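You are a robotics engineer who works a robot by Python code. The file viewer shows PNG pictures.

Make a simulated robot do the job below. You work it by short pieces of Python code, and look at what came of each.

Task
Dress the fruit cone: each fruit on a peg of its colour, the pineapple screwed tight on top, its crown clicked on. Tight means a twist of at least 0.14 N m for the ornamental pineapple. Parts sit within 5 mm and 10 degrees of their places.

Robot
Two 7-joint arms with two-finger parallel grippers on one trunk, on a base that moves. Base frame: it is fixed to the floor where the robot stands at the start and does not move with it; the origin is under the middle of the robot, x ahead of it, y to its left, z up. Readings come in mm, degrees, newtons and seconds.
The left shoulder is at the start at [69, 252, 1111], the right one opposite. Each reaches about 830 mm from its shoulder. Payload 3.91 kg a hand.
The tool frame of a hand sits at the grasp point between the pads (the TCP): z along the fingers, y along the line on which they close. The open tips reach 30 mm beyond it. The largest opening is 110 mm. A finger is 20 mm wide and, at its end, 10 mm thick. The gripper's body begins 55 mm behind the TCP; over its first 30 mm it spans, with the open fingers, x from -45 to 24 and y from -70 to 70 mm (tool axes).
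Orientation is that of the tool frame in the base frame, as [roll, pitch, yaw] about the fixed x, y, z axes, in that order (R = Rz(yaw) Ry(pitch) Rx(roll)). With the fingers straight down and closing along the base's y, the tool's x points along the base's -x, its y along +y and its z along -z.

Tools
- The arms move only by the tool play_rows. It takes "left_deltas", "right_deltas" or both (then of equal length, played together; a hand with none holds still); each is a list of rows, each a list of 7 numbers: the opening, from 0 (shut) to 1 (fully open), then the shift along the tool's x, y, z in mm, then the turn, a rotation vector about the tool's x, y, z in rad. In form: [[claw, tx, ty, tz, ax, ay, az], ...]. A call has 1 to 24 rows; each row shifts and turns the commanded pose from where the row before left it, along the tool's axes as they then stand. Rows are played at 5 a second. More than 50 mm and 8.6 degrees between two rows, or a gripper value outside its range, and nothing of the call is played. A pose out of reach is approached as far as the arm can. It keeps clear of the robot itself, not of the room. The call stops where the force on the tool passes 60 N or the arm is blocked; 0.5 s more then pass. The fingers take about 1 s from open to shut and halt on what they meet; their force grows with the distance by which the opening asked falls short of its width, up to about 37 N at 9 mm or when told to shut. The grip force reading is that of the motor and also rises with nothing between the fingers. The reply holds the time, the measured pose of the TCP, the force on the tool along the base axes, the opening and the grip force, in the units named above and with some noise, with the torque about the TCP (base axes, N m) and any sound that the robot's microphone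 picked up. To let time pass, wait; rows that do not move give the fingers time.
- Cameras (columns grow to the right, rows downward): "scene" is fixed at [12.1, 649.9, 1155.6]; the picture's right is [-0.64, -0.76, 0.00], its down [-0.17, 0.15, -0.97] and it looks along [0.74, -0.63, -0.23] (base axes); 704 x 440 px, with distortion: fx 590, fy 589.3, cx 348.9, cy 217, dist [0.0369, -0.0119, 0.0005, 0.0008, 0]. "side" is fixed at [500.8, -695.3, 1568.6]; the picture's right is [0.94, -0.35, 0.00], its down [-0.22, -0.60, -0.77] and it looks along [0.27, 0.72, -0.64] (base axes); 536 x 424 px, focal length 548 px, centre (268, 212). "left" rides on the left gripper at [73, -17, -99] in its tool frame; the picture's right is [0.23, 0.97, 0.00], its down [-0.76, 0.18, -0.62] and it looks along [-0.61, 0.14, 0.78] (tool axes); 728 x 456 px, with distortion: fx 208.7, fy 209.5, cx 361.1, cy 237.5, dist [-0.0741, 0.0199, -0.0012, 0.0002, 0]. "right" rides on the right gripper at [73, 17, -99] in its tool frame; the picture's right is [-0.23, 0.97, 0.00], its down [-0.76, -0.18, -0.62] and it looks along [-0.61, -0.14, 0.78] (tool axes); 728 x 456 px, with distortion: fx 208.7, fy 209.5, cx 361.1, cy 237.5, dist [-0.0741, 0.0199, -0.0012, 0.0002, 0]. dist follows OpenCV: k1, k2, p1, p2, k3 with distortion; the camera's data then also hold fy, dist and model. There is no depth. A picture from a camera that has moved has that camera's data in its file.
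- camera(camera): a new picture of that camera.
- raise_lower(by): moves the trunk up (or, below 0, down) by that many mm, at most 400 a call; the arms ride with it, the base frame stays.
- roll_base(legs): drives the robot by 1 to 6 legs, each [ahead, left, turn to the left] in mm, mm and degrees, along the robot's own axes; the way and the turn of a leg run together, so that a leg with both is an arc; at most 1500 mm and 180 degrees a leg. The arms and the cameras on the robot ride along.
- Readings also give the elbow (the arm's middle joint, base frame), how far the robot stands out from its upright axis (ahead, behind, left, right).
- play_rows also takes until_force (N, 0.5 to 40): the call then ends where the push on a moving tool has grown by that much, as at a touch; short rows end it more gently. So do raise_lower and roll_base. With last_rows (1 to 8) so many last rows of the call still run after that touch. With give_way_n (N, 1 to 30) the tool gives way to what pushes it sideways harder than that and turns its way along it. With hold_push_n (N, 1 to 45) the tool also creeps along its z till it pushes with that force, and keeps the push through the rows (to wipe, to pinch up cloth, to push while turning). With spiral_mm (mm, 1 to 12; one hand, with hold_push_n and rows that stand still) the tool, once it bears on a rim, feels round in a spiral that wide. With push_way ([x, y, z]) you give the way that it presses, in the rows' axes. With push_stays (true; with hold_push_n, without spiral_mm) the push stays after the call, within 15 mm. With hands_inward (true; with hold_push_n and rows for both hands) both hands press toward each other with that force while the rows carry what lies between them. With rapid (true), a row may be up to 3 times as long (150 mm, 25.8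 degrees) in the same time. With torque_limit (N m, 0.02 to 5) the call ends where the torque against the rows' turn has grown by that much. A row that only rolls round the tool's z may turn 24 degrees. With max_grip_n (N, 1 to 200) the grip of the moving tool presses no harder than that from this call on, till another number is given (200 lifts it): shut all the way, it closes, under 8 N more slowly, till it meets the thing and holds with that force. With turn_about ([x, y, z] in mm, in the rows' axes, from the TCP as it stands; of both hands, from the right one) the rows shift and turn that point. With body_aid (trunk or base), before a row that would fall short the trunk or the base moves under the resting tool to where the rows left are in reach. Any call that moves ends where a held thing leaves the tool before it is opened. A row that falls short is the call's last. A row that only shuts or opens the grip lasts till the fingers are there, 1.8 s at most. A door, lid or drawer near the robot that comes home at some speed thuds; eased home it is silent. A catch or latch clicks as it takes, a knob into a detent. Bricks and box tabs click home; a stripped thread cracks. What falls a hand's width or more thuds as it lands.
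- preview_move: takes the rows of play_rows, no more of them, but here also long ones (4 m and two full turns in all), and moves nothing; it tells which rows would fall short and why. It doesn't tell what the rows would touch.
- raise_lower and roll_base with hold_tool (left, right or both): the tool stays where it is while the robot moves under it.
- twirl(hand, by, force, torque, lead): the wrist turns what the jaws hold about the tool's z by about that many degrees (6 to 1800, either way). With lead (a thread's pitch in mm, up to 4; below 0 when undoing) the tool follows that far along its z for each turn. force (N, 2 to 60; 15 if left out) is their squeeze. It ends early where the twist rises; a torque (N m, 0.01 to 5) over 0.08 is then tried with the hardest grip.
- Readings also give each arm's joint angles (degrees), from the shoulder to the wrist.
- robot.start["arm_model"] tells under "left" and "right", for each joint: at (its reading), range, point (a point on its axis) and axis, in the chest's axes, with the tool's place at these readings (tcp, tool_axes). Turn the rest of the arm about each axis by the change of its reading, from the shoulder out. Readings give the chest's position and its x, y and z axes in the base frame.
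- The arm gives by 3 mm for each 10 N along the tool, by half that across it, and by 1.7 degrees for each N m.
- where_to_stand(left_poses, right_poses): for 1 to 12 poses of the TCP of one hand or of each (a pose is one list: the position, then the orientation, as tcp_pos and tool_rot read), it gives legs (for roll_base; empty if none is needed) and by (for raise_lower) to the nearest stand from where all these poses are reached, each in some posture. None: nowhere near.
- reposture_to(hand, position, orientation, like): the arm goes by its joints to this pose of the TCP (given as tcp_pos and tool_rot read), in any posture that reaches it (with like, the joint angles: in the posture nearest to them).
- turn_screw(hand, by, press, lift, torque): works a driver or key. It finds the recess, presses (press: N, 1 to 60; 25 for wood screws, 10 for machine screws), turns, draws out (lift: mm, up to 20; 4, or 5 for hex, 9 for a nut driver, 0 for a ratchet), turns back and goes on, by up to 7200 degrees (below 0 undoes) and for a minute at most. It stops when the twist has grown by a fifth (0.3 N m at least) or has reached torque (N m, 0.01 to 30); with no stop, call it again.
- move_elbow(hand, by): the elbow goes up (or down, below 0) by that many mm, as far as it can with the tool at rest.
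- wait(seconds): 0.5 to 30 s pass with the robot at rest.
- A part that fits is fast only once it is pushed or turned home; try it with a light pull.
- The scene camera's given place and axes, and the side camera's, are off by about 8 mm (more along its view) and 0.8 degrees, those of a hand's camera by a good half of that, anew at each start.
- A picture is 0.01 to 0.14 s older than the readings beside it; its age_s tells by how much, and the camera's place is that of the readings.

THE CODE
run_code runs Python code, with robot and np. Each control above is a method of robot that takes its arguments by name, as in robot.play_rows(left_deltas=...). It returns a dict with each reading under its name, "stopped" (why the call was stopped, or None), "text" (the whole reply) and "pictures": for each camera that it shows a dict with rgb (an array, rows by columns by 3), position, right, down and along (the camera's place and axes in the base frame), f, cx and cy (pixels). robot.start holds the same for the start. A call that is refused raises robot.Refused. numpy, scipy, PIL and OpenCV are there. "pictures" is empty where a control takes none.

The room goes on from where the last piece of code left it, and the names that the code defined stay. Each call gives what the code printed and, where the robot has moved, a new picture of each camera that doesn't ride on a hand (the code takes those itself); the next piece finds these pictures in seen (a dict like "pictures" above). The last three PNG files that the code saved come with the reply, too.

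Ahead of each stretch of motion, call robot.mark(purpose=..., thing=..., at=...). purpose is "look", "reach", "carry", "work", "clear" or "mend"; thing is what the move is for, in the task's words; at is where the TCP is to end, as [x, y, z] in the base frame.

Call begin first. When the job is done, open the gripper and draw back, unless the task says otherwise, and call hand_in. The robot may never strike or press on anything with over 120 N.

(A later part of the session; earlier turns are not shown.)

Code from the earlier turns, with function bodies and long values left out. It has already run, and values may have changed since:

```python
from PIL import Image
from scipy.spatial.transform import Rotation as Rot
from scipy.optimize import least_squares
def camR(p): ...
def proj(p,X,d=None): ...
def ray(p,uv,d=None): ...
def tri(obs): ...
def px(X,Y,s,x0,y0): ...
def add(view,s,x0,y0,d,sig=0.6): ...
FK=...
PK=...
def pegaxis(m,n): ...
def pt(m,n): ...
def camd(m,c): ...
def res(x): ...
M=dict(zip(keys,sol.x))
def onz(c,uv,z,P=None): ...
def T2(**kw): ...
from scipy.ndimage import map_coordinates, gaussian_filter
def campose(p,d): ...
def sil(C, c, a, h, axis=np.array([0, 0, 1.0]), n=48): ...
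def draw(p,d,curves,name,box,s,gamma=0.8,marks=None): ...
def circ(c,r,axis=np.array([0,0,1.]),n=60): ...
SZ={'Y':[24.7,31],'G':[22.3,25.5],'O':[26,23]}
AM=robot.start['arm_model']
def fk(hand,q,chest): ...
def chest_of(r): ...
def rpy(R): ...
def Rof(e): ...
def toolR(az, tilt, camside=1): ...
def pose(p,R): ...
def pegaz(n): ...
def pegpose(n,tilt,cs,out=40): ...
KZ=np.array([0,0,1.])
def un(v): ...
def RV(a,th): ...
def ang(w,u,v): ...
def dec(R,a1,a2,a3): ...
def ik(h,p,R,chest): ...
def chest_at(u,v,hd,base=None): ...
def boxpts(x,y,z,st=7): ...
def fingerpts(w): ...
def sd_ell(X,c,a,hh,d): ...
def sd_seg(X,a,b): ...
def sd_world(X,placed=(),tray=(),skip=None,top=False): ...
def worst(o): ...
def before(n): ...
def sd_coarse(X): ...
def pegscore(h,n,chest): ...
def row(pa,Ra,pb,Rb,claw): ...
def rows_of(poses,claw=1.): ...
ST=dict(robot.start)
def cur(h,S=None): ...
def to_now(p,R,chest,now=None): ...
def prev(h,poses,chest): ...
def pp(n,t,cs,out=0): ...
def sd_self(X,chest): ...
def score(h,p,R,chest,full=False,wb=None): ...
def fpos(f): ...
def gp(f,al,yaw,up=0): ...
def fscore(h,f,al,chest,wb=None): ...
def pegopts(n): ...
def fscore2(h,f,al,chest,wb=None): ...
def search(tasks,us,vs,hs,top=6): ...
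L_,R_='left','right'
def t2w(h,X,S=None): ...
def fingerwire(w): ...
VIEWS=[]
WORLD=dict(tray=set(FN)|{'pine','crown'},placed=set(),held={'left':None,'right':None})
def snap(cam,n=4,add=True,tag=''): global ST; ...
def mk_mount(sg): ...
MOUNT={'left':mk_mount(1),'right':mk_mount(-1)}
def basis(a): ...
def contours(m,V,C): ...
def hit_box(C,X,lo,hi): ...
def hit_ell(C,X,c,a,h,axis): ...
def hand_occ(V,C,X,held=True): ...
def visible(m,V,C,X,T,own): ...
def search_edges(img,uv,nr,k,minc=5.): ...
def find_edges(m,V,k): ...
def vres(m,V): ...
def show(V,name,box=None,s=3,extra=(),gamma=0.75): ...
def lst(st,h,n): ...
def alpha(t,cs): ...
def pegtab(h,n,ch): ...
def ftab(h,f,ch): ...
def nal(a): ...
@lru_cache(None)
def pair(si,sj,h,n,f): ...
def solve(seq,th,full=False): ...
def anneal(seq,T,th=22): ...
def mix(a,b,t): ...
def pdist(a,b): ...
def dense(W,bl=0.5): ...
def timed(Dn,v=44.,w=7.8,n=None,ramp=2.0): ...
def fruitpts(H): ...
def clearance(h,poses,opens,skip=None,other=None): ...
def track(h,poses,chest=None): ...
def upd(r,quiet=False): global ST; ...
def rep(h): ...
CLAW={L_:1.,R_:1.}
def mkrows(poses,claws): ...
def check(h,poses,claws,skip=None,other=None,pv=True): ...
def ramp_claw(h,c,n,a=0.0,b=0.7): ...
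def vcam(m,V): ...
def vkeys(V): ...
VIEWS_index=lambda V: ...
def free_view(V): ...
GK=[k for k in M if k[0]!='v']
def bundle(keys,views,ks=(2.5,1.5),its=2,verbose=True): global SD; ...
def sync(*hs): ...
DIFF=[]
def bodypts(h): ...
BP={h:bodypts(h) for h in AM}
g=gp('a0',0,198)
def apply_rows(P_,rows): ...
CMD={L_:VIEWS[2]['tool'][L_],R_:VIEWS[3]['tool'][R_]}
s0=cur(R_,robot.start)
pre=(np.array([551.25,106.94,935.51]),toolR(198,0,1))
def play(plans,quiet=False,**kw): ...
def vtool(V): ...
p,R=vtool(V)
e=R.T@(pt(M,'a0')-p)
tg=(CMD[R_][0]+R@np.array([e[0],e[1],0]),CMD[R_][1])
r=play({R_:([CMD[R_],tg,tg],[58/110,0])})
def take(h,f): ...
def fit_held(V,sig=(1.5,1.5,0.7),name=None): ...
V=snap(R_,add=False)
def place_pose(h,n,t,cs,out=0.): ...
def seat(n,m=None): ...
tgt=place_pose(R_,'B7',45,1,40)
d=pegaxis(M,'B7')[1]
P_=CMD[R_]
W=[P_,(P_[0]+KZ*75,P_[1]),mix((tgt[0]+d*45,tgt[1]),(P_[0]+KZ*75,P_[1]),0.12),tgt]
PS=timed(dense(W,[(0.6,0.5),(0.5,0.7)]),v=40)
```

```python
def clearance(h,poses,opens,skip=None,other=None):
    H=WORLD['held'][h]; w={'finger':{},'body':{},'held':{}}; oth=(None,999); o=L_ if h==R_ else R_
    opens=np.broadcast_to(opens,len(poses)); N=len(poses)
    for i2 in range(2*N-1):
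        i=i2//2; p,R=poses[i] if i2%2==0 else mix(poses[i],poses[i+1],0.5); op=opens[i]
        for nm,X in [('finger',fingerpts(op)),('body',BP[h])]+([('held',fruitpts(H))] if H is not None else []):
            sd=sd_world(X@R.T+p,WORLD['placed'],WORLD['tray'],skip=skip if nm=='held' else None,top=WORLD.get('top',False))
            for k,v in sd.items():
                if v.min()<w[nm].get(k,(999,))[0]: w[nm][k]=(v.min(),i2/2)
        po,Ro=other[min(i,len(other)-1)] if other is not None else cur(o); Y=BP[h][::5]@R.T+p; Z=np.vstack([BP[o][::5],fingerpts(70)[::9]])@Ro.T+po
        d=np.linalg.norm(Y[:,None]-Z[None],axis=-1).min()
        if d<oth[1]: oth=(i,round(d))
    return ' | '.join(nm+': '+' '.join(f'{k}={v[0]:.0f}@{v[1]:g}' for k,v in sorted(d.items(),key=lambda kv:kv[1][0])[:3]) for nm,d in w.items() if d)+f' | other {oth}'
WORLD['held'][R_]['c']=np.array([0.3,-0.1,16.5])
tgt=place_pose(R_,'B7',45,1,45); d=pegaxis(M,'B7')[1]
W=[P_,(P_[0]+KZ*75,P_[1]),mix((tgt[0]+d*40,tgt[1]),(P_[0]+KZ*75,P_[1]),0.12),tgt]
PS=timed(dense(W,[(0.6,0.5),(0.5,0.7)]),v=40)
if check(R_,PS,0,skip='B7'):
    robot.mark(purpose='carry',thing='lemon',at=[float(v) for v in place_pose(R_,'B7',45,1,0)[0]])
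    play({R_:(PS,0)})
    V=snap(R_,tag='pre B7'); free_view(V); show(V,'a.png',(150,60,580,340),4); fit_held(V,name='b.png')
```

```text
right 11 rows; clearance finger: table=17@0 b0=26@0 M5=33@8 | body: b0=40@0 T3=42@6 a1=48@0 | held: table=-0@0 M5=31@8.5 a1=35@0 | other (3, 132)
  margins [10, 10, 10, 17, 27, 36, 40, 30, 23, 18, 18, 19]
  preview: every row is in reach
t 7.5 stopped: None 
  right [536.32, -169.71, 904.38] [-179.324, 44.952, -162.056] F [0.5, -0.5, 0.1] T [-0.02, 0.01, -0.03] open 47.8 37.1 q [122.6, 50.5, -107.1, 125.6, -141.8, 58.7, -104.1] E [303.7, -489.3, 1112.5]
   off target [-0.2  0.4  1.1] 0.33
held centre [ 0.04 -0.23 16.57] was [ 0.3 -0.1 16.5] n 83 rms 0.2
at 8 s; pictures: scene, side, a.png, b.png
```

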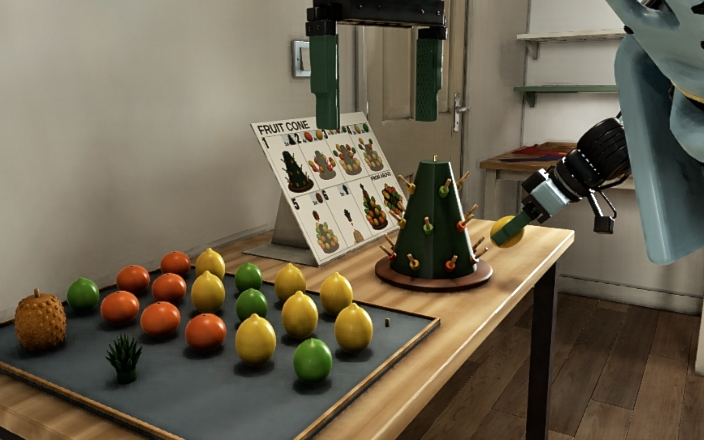

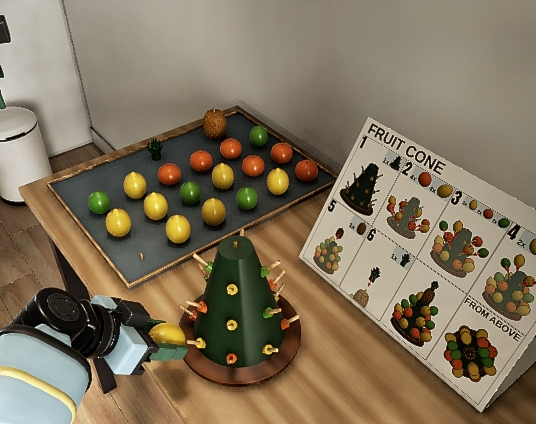

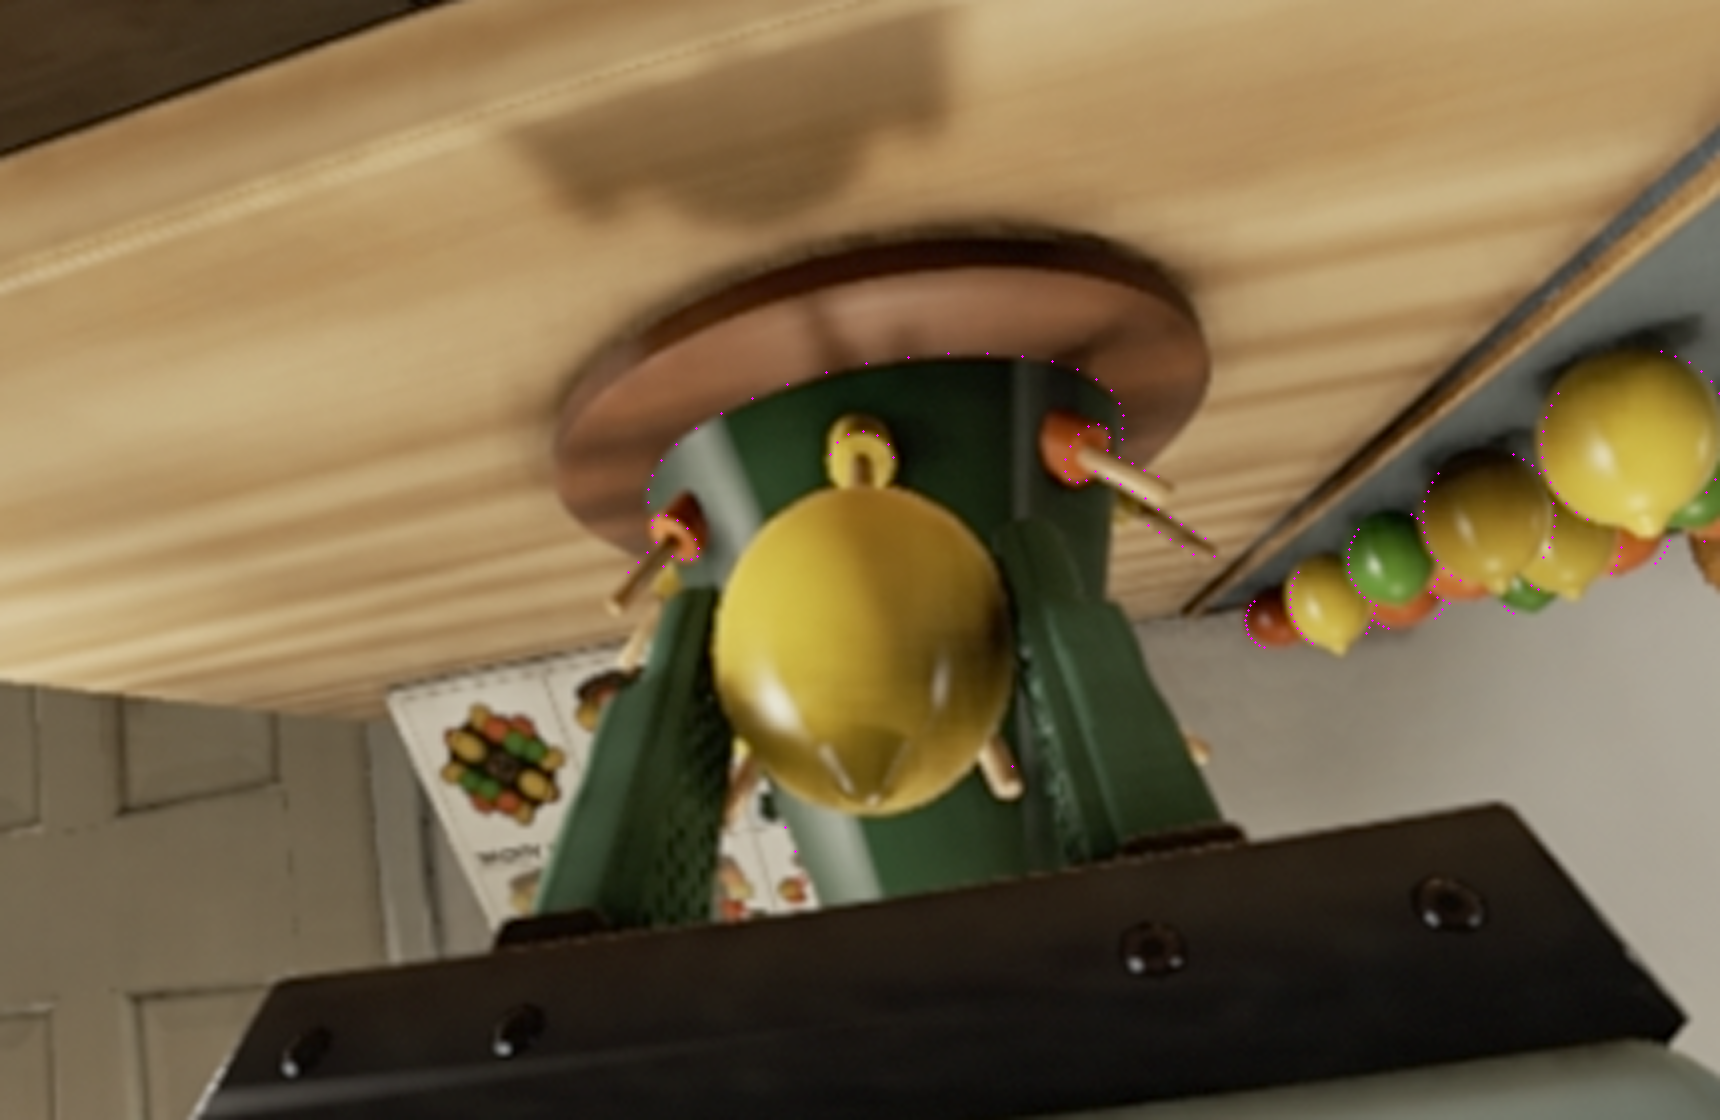

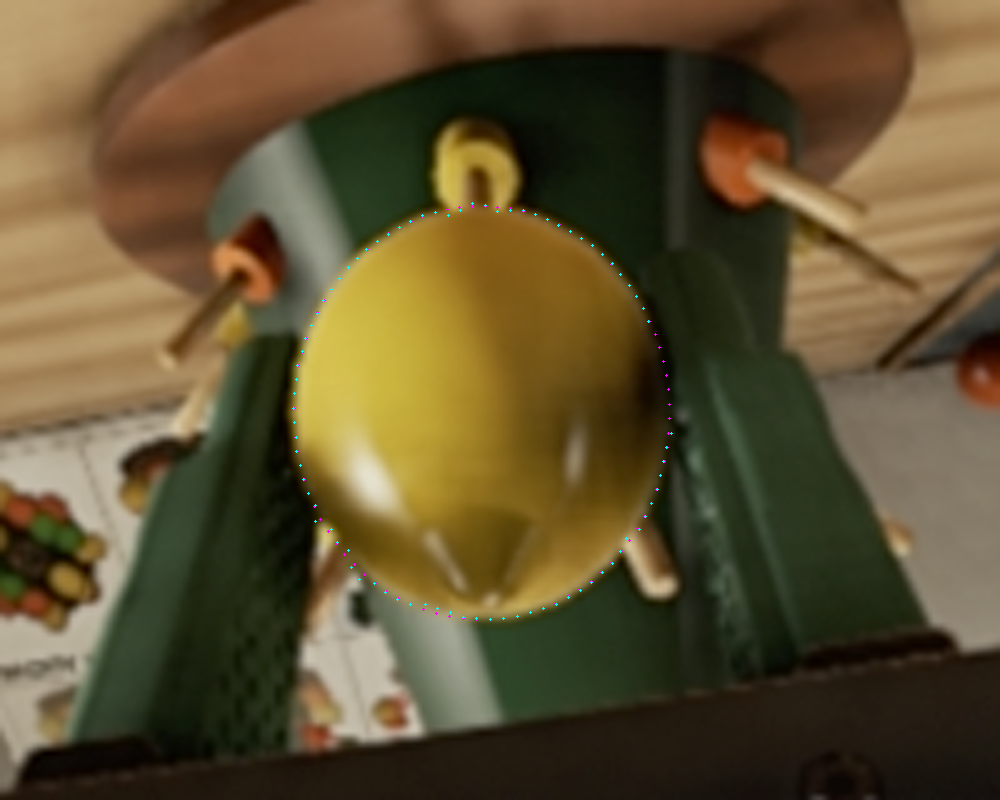

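```python
bundle(GK,VIEWS,ks=(2.5,1.5))
def offs(h,n,P_=None):
    """held fruit's offset from the peg's axis (tool x-ish, y) and its distance from the seat, tilt"""
    p,R=P_ or cur(h); H=WORLD['held'][h]; c,d=pegaxis(M,n); a=R@H['ax']; b=p+R@H['c']-a*(H['h']-1.5); v=b-c
    t=un(np.cross(KZ,d)); w=np.cross(d,t)
    return dict(side=round(float(v@t),2),up=round(float(v@w),2),out=round(float(v@d),2),tilt=round(float(np.degrees(np.arccos(min(1,a@d)))),2))
WORLD['held'][R_]['c']=np.array([0.15,-0.15,16.5])
print(offs(R_,'B7'),offs(R_,'B7',vtool(V)))
def insert(h,n,t,cs,V=None,force=9.,over=4.):
    act=vtool(V) if V is not None else cur(h); o=offs(h,n,act)['out']
    def cmd(out):
        T=place_pose(h,n,t,cs,out); Q=CMD[h][1]@act[1].T
        return T[0]+(CMD[h][0]-act[0]),Q@T[1]
    a=min(o-3,33.); outs=np.linspace(a,-over,max(2,int(np.ceil((a+over)/5))+1))
    ps=[CMD[h]]+[cmd(x) for x in outs]
    r=play({h:(ps,0)},until_force=force); print('  ',offs(h,n)); return r
r=insert(R_,'B7',45,1,V)
V2=snap(R_,add=False); show(V2,'a.png',(200,60,530,340),4);
```

```text
cx=672.89(0.66) cy=-126.89(0.48) phi=-117.38(0.10) zs=1015.02(0.93) el=44.71(0.31) L=27.48(0.24) rB=78.90(0.13) zB=840.18(0.65) rM=62.13(0.15) zM=901.25(0.65) rT=45.41(0.19) zT=962.35(0.65) zY=835.61(0.69) zG=831.14(0.72) zO=828.92(0.74) scene0=7.11(1.32) scene1=9.91(1.20) scene2=-10.25(1.14) scene3=-0.21(0.06) scene4=0.59(0.09) scene5=0.99(0.04) side0=-0.56(1.38) side1=-1.94(0.92) side2=8.66(1.41) side3=-0.20(0.04) side4=0.80(0.07) side5=0.24(0.07) left0=-3.08(0.54) left1=0.78(0.67) left2=-0.20(0.99) left3=-0.43(0.11) left4=0.21(0.11) left5=0.07(0.10) right0=-3.32(0.37) right1=-2.92(0.47) right2=-2.41(0.67) right3=-0.37(0.06) right4=0.00(0.07) right5=-0.23(0.07) aY=24.49(0.06) hY=31.04(0.15) aG=22.20(0.09) hG=26.71(0.22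) aO=25.97(0.12) hO=23.34(0.25) rp=2.84(0.06) rc=7.64(0.05) zt=1004.03(0.65) rt=26.03(0.14) zb=814.97(0.66) rb=77.74(0.16) Le=27.57(0.31) tz=29.50(0.61) tx=9.52(0.22) ty=0.59(0.33)
   scene start 775 0.3 []
   side start 1007 0.25 []
   left start 328 0.24 [-0.08  0.02 -0.   -0.02  0.01  0.  ]
   right start 471 0.3 [ 0.38  0.09 -0.02  0.04  0.01 -0.03]
   right pre a0 378 0.23 [-0.44  0.1   0.22 -0.   -0.05 -0.02]
   right at a0 190 0.27 [-0.11 -0.21 -0.07  0.03 -0.   -0.08]
   right pre B7 254 0.35 [ 0.08 -0.05 -0.15 -0.08  0.04  0.12]
{'side': -0.18, 'up': 0.08, 'out': 44.67, 'tilt': 0.26} {'side': -0.41, 'up': 0.22, 'out': 44.89, 'tilt': 0.13}
t 10.4 stopped: stopped in row 9 (right hand): the force on the tool changed by as much as was asked; the commanded pose now lies on the row's line, as far along as the tool got {'stopped in row 9 (right hand)': "the force on the tool changed by as much as was asked; the commanded pose now lies on the row's line, as far along as the tool got"}
  right [566.59, -159.24, 873.85] [-179.727, 45.307, -162.318] F [-3.6, -0.7, 0.8] T [-0.01, 0.06, 0.0] open 47.8 36.6 q [118.4, 45.9, -108.2, 117.1, -145.3, 54.1, -103.4] E [323.1, -470.4, 1098.7]
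   off target [-3.   0.8  5.2] 0.16
   {'side': -1.17, 'up': 1.19, 'out': 0.44, 'tilt': 0.16}
at 10 s; pictures: scene, side, a.png
```

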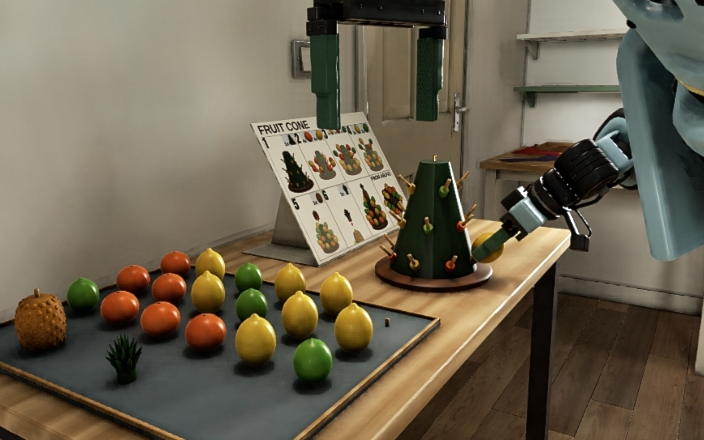

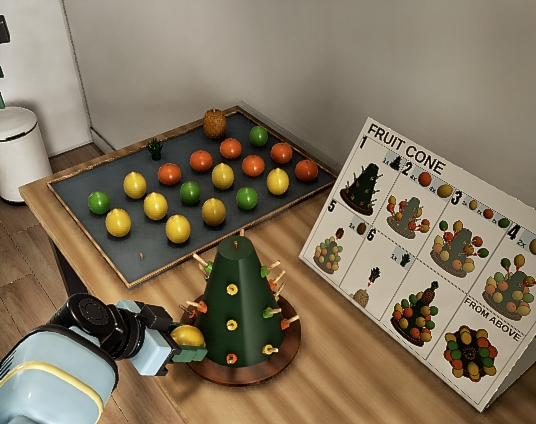

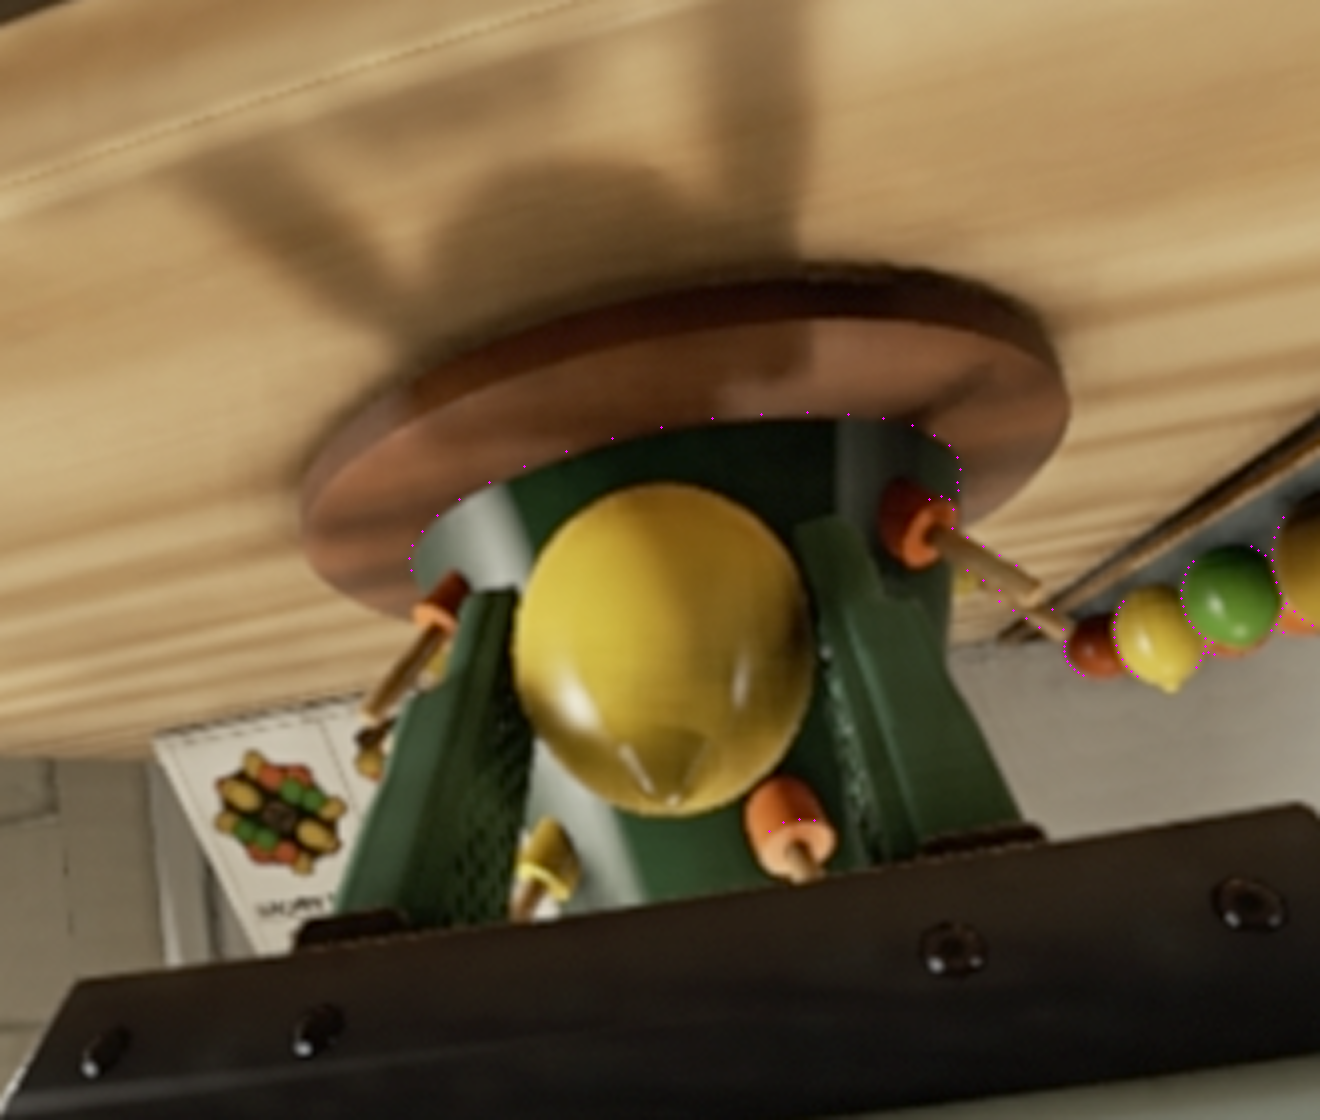

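```python
print(r['text'])
def cone_shift(cams=('scene','side'),verbose=True):
    Vs=[snap(c,4,add=False) for c in cams]; m=dict(M); keys=['cx','cy','phi']
    for k in(3,1.5):
        for V in Vs:
            find_edges(m,V,k); E=V['E']; keep=np.array([o not in FK for o in E['own']]); V['E']={a:b[keep] for a,b in E.items()}
        f=lambda x:np.concatenate([vres({**m,**dict(zip(keys,x))},V) for V in Vs])
        s=least_squares(f,[m[k] for k in keys],loss='cauchy',diff_step=None,x_scale=1.); m.update(zip(keys,s.x))
    out=np.array([m[k]-M[k] for k in keys])
    if verbose: print('cone shift',out,'n',len(s.fun),'rms',round(float(np.median(np.abs(s.fun))*1.2),2))
    return out,Vs
o,Vs=cone_shift()
c,d=pegaxis(M,'B7'); C,_=campose(Vs[0]['p'],camd(M,'scene'))
show(Vs[0],'a.png',(420,190,560,300),9,extra=[sil(C,seat('B7'),*SZ['Y'],d)[0]]);
```

```text
time: 10.4
left_tcp_pos: [380.0, 285.4, 1137.2]
left_tool_rot: [180.0, 0.1, -179.9]
left_contact_force: [0.7, 0.0, 0.4]
left_wrist_torque: [0.03, -0.01, -0.03]
left_opening: 109.8
left_grip_force: 0.1
left_joint angles: [13.2, 129.9, 40.4, 118.1, 132.2, -87.0, 46.8]
left_elbow: [153.7, 495.6, 1321.7]
right_tcp_pos: [566.9, -160.9, 874.4]
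right_tool_rot: [-179.8, 45.5, -162.4]
right_contact_force: [-3.6, -0.7, 0.8]
right_wrist_torque: [-0.01, 0.06, 0.0]
right_opening: 47.8
right_grip_force: 36.6
right_joint angles: [118.4, 45.9, -108.2, 117.1, -145.3, 54.1, -103.4]
right_elbow: [323.1, -470.4, 1098.7]
right joints allow a turn about the tool's z of: [340.0, -100.0]
trunk travel left (down, up): [-374.0, 140.0]
robot x, y, heading: [1.0, -0.5, -0.2]
stands out: [603.0, 300.0, 575.0, 543.0]
chest position: [51.0, 0.0, 1120.8]
chest axes: [[0.8747, 0.0001, -0.4846], [0.0, 1.0, 0.0001], [0.4846, -0.0001, 0.8747]]
stopped in row 9 (right hand): the force on the tool changed by as much as was asked; the commanded pose now lies on the row's line, as far along as the tool got
cone shift [ 0.04 -0.02 -0.01] n 650 rms 0.28
at 10 s; pictures: a.png
```

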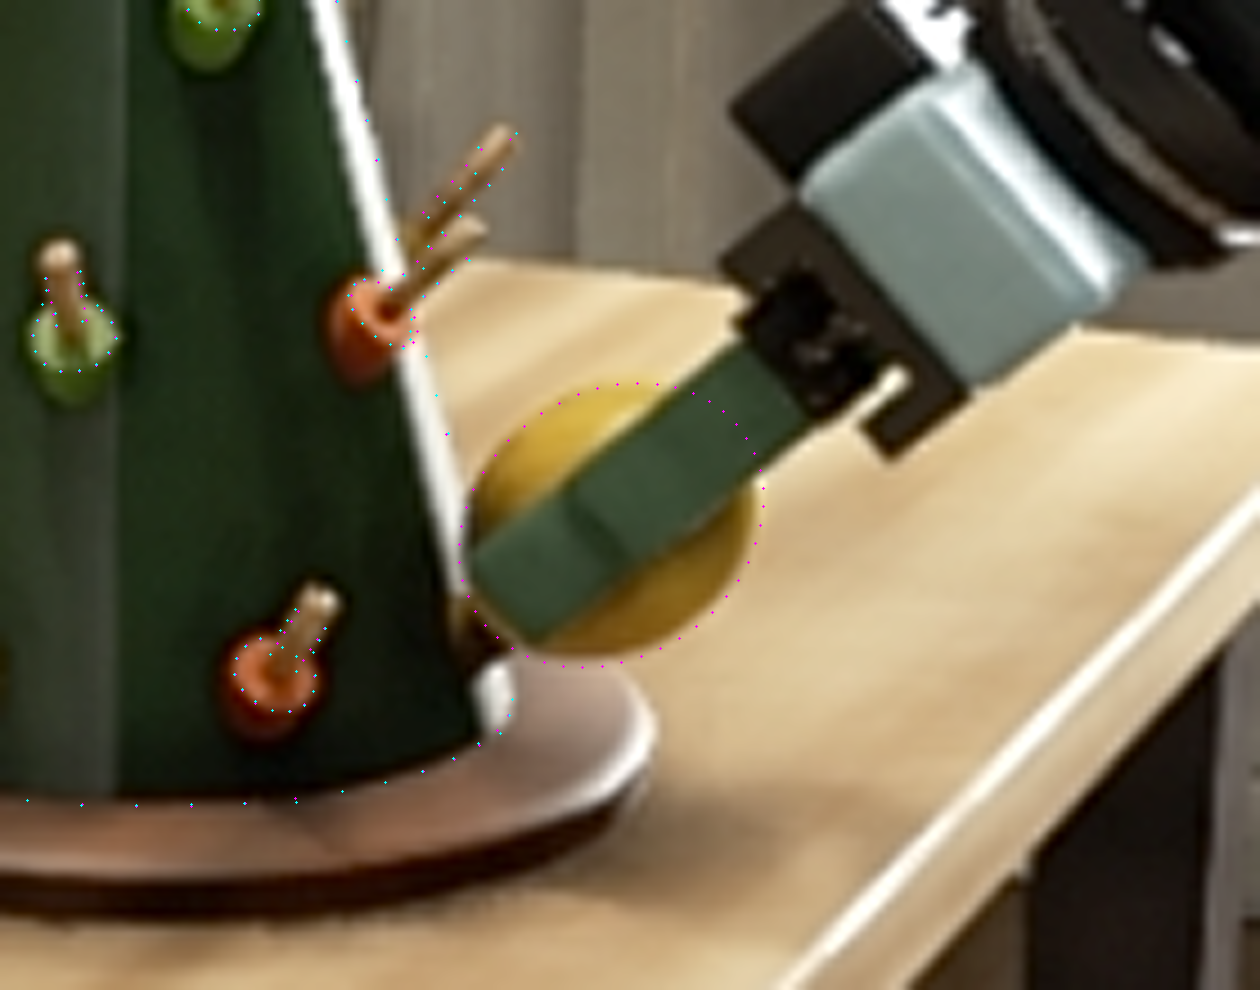

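```python
def fpeg(h,n):
    c,d=pegaxis(M,n); t=un(np.cross(KZ,d)); w=np.cross(d,t); F=np.array(ST[h+'_contact_force']); return dict(Fside=round(float(F@t),1),Fup=round(float(F@w),1),Fout=round(float(F@d),1))
robot.mark(purpose='work',thing='lemon',at=[float(v) for v in place_pose(R_,'B7',45,1,0)[0]])
P_=CMD[R_]; c,d=pegaxis(M,'B7'); t=un(np.cross(KZ,d)); w=np.cross(d,t)
ps=[P_]+[(P_[0]-d*x-w*0.8+t*0.6,P_[1]) for x in (1.5,3,4.5,4.5,4.5)]
r=play({R_:(ps,0)}); print(offs(R_,'B7'),fpeg(R_,'B7'),[l for l in r['text'].split('\n') if 'mean' in l or 'sound' in l])
print(cone_shift()[0])
```

```text
t 11.4 stopped: None {'left_mean force': [0.06, 0.27, -0.08], 'right_mean force': [-7.1, -3.04, 8.0]}
  right [566.46, -160.19, 872.68] [-179.521, 45.491, -162.184] F [-7.3, -2.4, 7.9] T [-0.06, 0.04, -0.03] open 47.8 37.3 q [118.2, 45.9, -108.1, 117.0, -145.7, 54.1, -103.3] E [319.6, -471.4, 1096.9]
   off target [-2.8 -1.2  2.6] 0.23
{'side': -0.22, 'up': 0.22, 'out': -0.09, 'tilt': 0.32} {'Fside': 0.1, 'Fup': 0.2, 'Fout': 11.0} ['left_mean force: [0.06, 0.27, -0.08]', 'right_mean force: [-7.1, -3.04, 8.0]']
cone shift [ 0.05 -0.01 -0.03] n 649 rms 0.28
[ 0.05 -0.01 -0.03]
at 11 s; pictures: scene, side
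```

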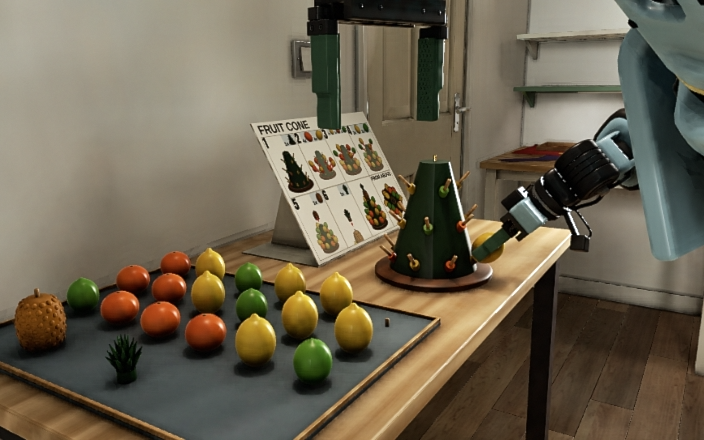

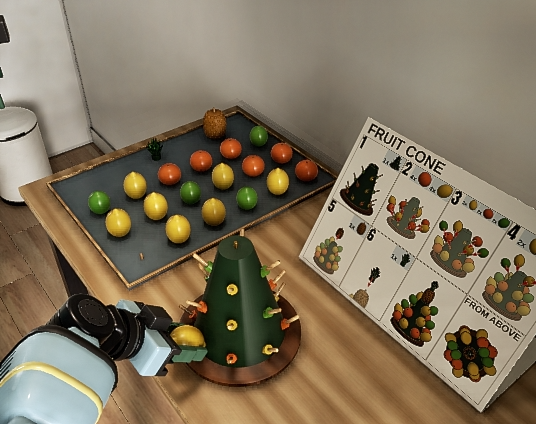

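```python
P_=CMD[R_]
ps=[P_]+[(P_[0]+d*x,P_[1]) for x in (3,5.3,5.3,5.3)]
r=play({R_:(ps,0)}); print(offs(R_,'B7'),fpeg(R_,'B7'))
```

```text
t 12.3 stopped: None {'left_mean force': [-0.19, -0.25, 0.09], 'right_mean force': [0.15, 0.63, 0.54]}
  right [566.44, -160.45, 872.61] [-179.617, 45.466, -162.241] F [-0.5, 1.2, 0.3] T [-0.01, -0.01, -0.01] open 47.8 37.4 q [118.2, 46.2, -108.1, 117.4, -145.8, 54.2, -103.3] E [322.9, -473.6, 1095.6]
   off target [ 0.7 -0.3 -1.2] 0.18
{'side': -0.02, 'up': 0.08, 'out': -0.07, 'tilt': 0.29} {'Fside': -1.3, 'Fup': 0.1, 'Fout': 0.3}
at 12 s; pictures: scene, side
```

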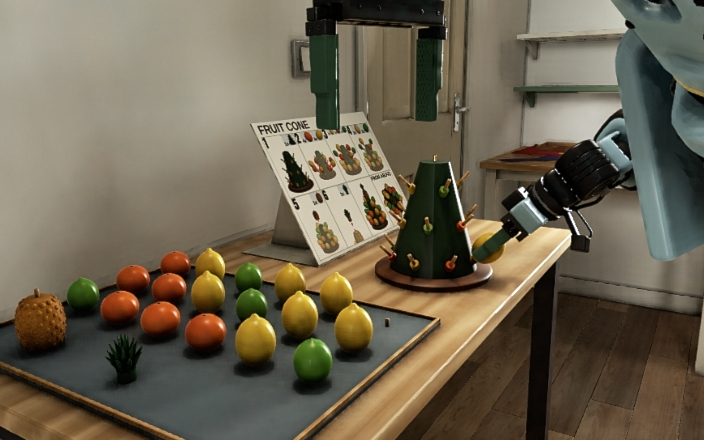

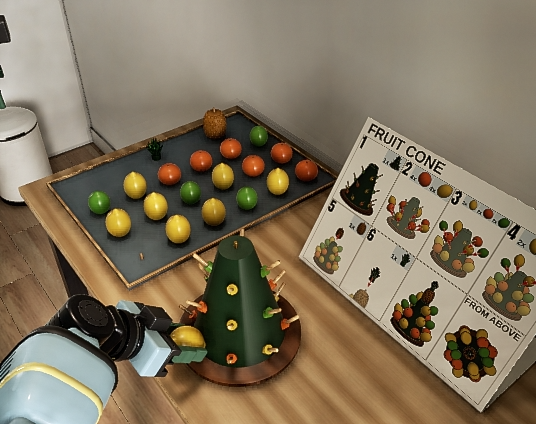

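```python
CMD[R_]=cur(R_); P_=CMD[R_]
ps=[P_]+[(P_[0]+d*x,P_[1]) for x in (1.5,1.5,1.5)]
r=play({R_:(ps,0)}); print(offs(R_,'B7'),fpeg(R_,'B7'))
```

```text
t 13.0 stopped: None {'left_mean force': [0.0, 0.06, -0.06], 'right_mean force': [1.05, 0.21, 0.25]}
  right [565.0, -160.87, 872.66] [-179.675, 45.308, -162.289] F [1.0, -0.3, 0.3] T [0.0, -0.04, -0.01] open 47.8 37.3 q [118.3, 46.3, -108.1, 117.7, -145.7, 54.4, -103.2] E [318.1, -471.6, 1098.1]
   off target [-0.4 -0.1 -1. ] 0.16
{'side': -0.07, 'up': -1.07, 'out': 1.03, 'tilt': 0.14} {'Fside': 0.6, 'Fup': 0.8, 'Fout': -0.4}
at 13 s; pictures: scene, side
```

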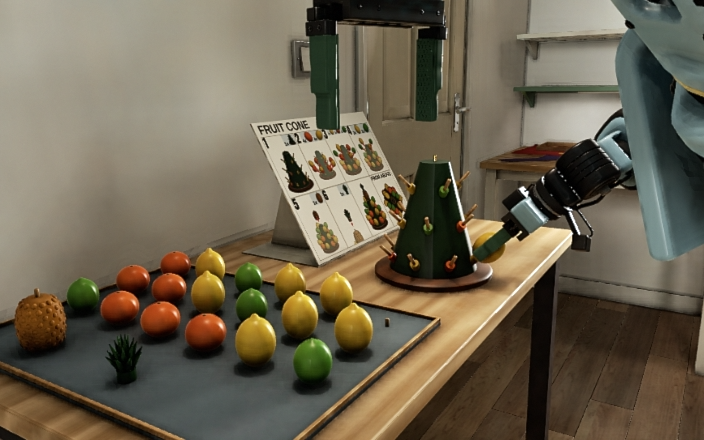

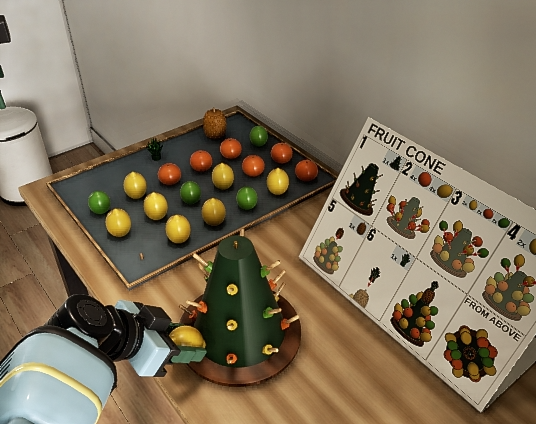

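```python
def rob2w(p,R,S=None):
    x,y,hd=(S or ST)['robot x, y, heading']; Q=RV(KZ,np.radians(hd)); return np.array([x,y,0])+Q@np.array(p,float),Q@R
ch=chest_of(ST)
for p in([430,-320,1080],[400,-330,1060],[420,-300,1100]):
    print(p,[round(score(R_,np.array(p,float),toolR(180,t,1),ch,wb=1)) for t in(0,10,20,30)])
P_=CMD[R_]; home=(P_[0]-d*1.8+w*0.7,P_[1])
park=(np.array([430.,-320,1080]),toolR(180,10,1))
back=(home[0]-home[1][:,2]*75,home[1])
PS=timed(dense([home,back,park],[(0.35,0.5)]),v=40)
H=WORLD['held'][R_]; WORLD['held'][R_]=None; WORLD['placed'].add('B7'); ST[R_+'_opening']=60
ok=check(R_,PS,60/110)
if ok:
    robot.mark(purpose='clear',thing='lemon',at=[float(v) for v in park[0]])
    play({R_:([P_,home,home]+PS[1:],[0,60/110]+[60/110]*(len(PS)-1))})
    o,Vs=cone_shift(); C,_=campose(Vs[0]['p'],camd(M,'scene'))
    a=show(Vs[0],None,(420,190,560,300),7,extra=[sil(C,seat('B7'),*SZ['Y'],d)[0]]); C,_=campose(Vs[1]['p'],camd(M,'side'))
    b=show(Vs[1],None,(130,280,270,390),7,extra=[sil(C,seat('B7'),*SZ['Y'],d)[0]]); Image.fromarray(np.hstack([a,b])).save('a.png')
```

```text
[430, -320, 1080] [13, 17, 17, 10]
[400, -330, 1060] [14, 15, 10, 4]
[420, -300, 1100] [12, 15, 16, 9]
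right 10 rows; clearance finger: B7=5@0 cone=20@0 B6=28@0 | body: B7=38@0 M5=43@0 M0=62@0 | other (3, 380)
  margins [18, 19, 20, 15, 12, 12, 13, 16, 19, 17, 16]
  preview: every row is in reach
t 16.0 stopped: None 
  right [429.21, -320.6, 1078.07] [179.677, 9.694, -179.907] F [-0.1, 0.1, 1.0] T [0.02, 0.02, -0.02] open 59.7 0.0 q [150.2, 67.9, -97.1, 120.7, -76.2, 96.7, -126.9] E [201.4, -547.2, 1187.2]
   off target [-0.8 -0.6 -1.9] 0.47
cone shift [ 0.05 -0.03 -0.02] n 655 rms 0.29
at 16 s; pictures: scene, side, a.png
```

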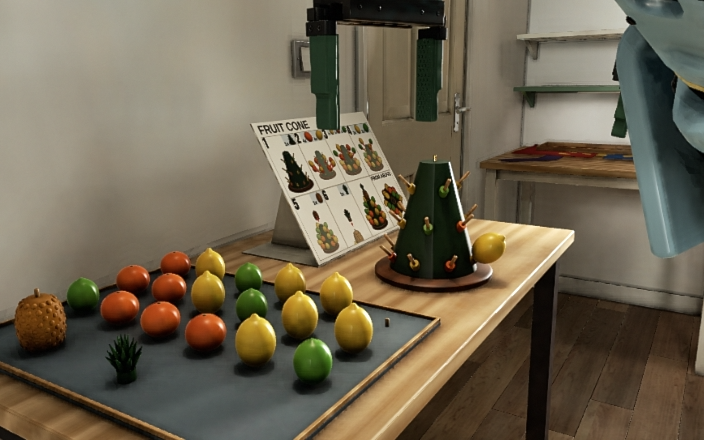

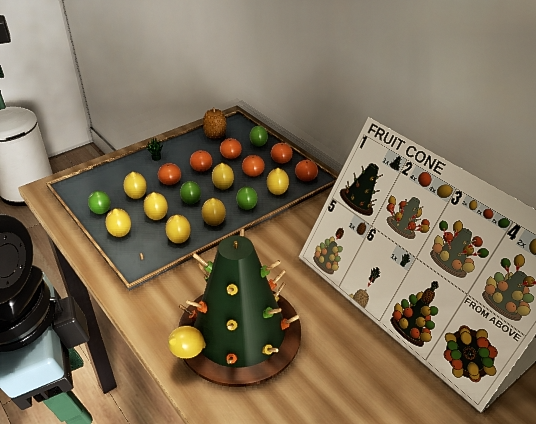

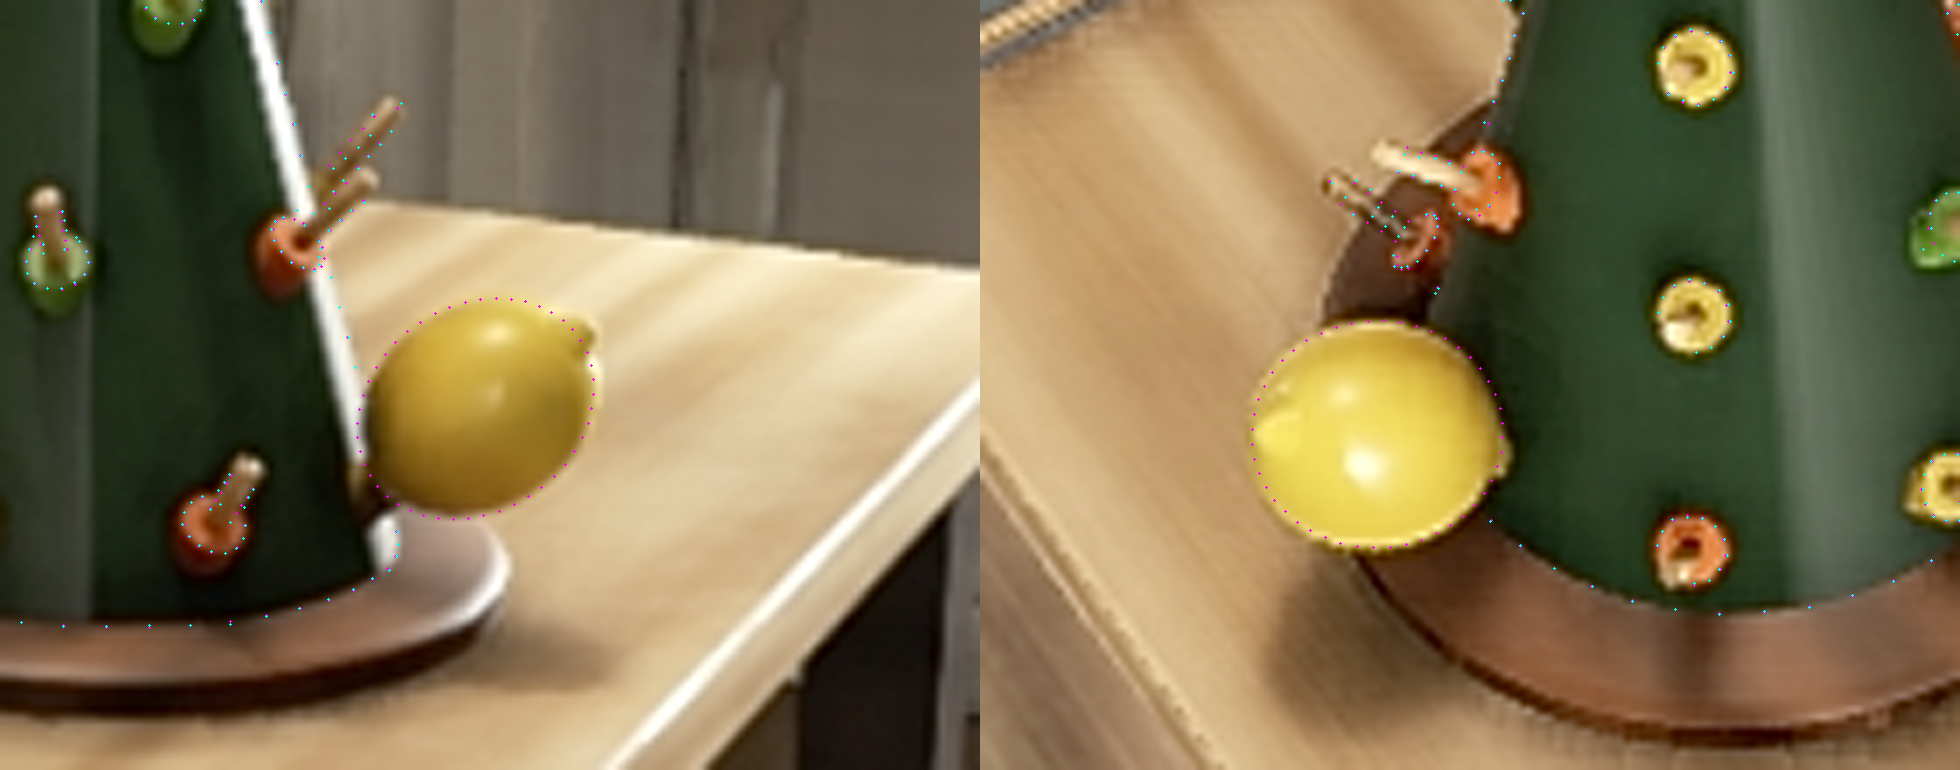

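```python
sync(L_)
ch=chest_of(ST); q0=np.array(ST['left_joint angles'])
for f,yaw in (('c2',165),('c1',150)):
    g=gp(f,0,yaw); pre=(g[0]+KZ*115,g[1])
    s,r=score(L_,*pre,ch,True,-1); ok=r['s']>min(s,25)-3
    print(f,s); 
    for q,E in zip(r['q'][ok],r['E'][ok]):
        tr=[fk(L_,q0+(q-q0)*t,ch) for t in np.linspace(0,1,21)]
        P_=np.array([t[0] for t in tr]); dev=sd_seg(P_,P_[0],P_[-1]).max()
        print('  ',q.round(),E.round(),'dev',round(dev),'minz',P_[:,2].min().round(),'maxz',P_[:,2].max().round())
```

```text
c2 19.016250028295644
   [ 131.   31. -111.   53.  107.  -85.    4.] [ 362.  402. 1166.] dev 213 minz 889.0 maxz 1146.0
   [ 134.   30. -118.   53.  112.  -83.    3.] [ 362.  398. 1177.] dev 207 minz 883.0 maxz 1144.0
   [ 137.   29. -124.   53.  118.  -80.    2.] [ 362.  392. 1188.] dev 201 minz 877.0 maxz 1143.0
   [ 139.   27. -131.   53.  124.  -78.    0.] [ 362.  386. 1198.] dev 195 minz 870.0 maxz 1142.0
   [119.  33. -83.  53.  86. -96.   5.] [ 365.  407. 1118.] dev 238 minz 908.0 maxz 1152.0
   [122.  33. -90.  53.  91. -94.   5.] [ 364.  407. 1130.] dev 232 minz 904.0 maxz 1151.0
   [125.  33. -97.  53.  96. -91.   5.] [ 363.  407. 1142.] dev 225 minz 900.0 maxz 1149.0
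   [ 128.   32. -104.   53.  102.  -88.    5.] [ 363.  405. 1154.] dev 219 minz 895.0 maxz 1148.0
c1 31.402809205837684
   [ 143.   42. -121.   84.  110.  -79.    5.] [ 316.  455. 1207.] dev 171 minz 936.0 maxz 1141.0
   [128.  46. -97.  84.  96. -91.   8.] [ 320.  469. 1149.] dev 189 minz 945.0 maxz 1143.0
   [ 134.   45. -105.   84.  101.  -87.    7.] [ 318.  467. 1169.] dev 184 minz 942.0 maxz 1142.0
   [ 139.   44. -113.   84.  105.  -83.    6.] [ 317.  462. 1188.] dev 177 minz 939.0 maxz 1142.0
at 16 s; pictures: none, as the robot has not moved
```

```python
g=gp('c1',0,150); pre=(g[0]+KZ*125,g[1]); q=np.array([139,44,-113,84,105,-83,6.])
s,r=score(L_,*pre,ch,True,-1); q=r['q'][np.abs(r['q']-q).sum(1).argmin()]
tr=[fk(L_,q0+(q-q0)*t,ch) for t in np.linspace(0,1,13)]
print(q,clearance(L_,[(t[0],t[1]) for t in tr],110)); print(np.array([np.r_[t[0],t[2][3]] for t in tr]).round())
robot.mark(purpose='reach',thing='lemon',at=[float(v) for v in g[0]])
r=robot.reposture_to(hand='left',position=[float(v) for v in pre[0]],orientation=[float(v) for v in rpy(pre[1])],like=[float(v) for v in q])
upd(r); sync(L_,R_); CMD[L_]=pre; rep(L_)
V=snap(L_,tag='pre c1'); free_view(V); show(V,'a.png',None,2);
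```

```text
[ 139.82   43.36 -113.44   83.46  106.07  -83.36    6.05] finger: c1=48@10 b0=78@11 c0=81@10 | body: crown=120@9.5 c1=123@10 c2=140@10 | other (0, 468)
[[ 380.  286. 1137.  153.  496. 1325.]
 [ 387.  349. 1142.  113.  525. 1300.]
 [ 389.  402. 1133.   84.  550. 1264.]
 [ 391.  440. 1109.   68.  568. 1221.]
 [ 400.  460. 1076.   69.  580. 1177.]
 [ 416.  461. 1039.   84.  586. 1136.]
 [ 438.  444. 1005.  112.  584. 1104.]
 [ 464.  413.  977.  149.  576. 1084.]
 [ 490.  377.  959.  192.  562. 1078.]
 [ 514.  341.  948.  234.  542. 1088.]
 [ 536.  313.  947.  271.  518. 1112.]
 [ 558.  300.  955.  300.  491. 1148.]
 [ 581.  304.  977.  316.  461. 1194.]]
t 21.4 stopped: None 
  left [579.19, 303.94, 976.78] [-179.963, -0.2, 149.995] F [-0.8, -0.5, 0.0] T [-0.02, 0.02, 0.0] open 109.8 0.1 q [135.1, 44.6, -106.4, 83.6, 102.1, -86.7, 6.9] E [317.5, 464.6, 1179.2]
at 21 s; pictures: scene, side, a.png
```

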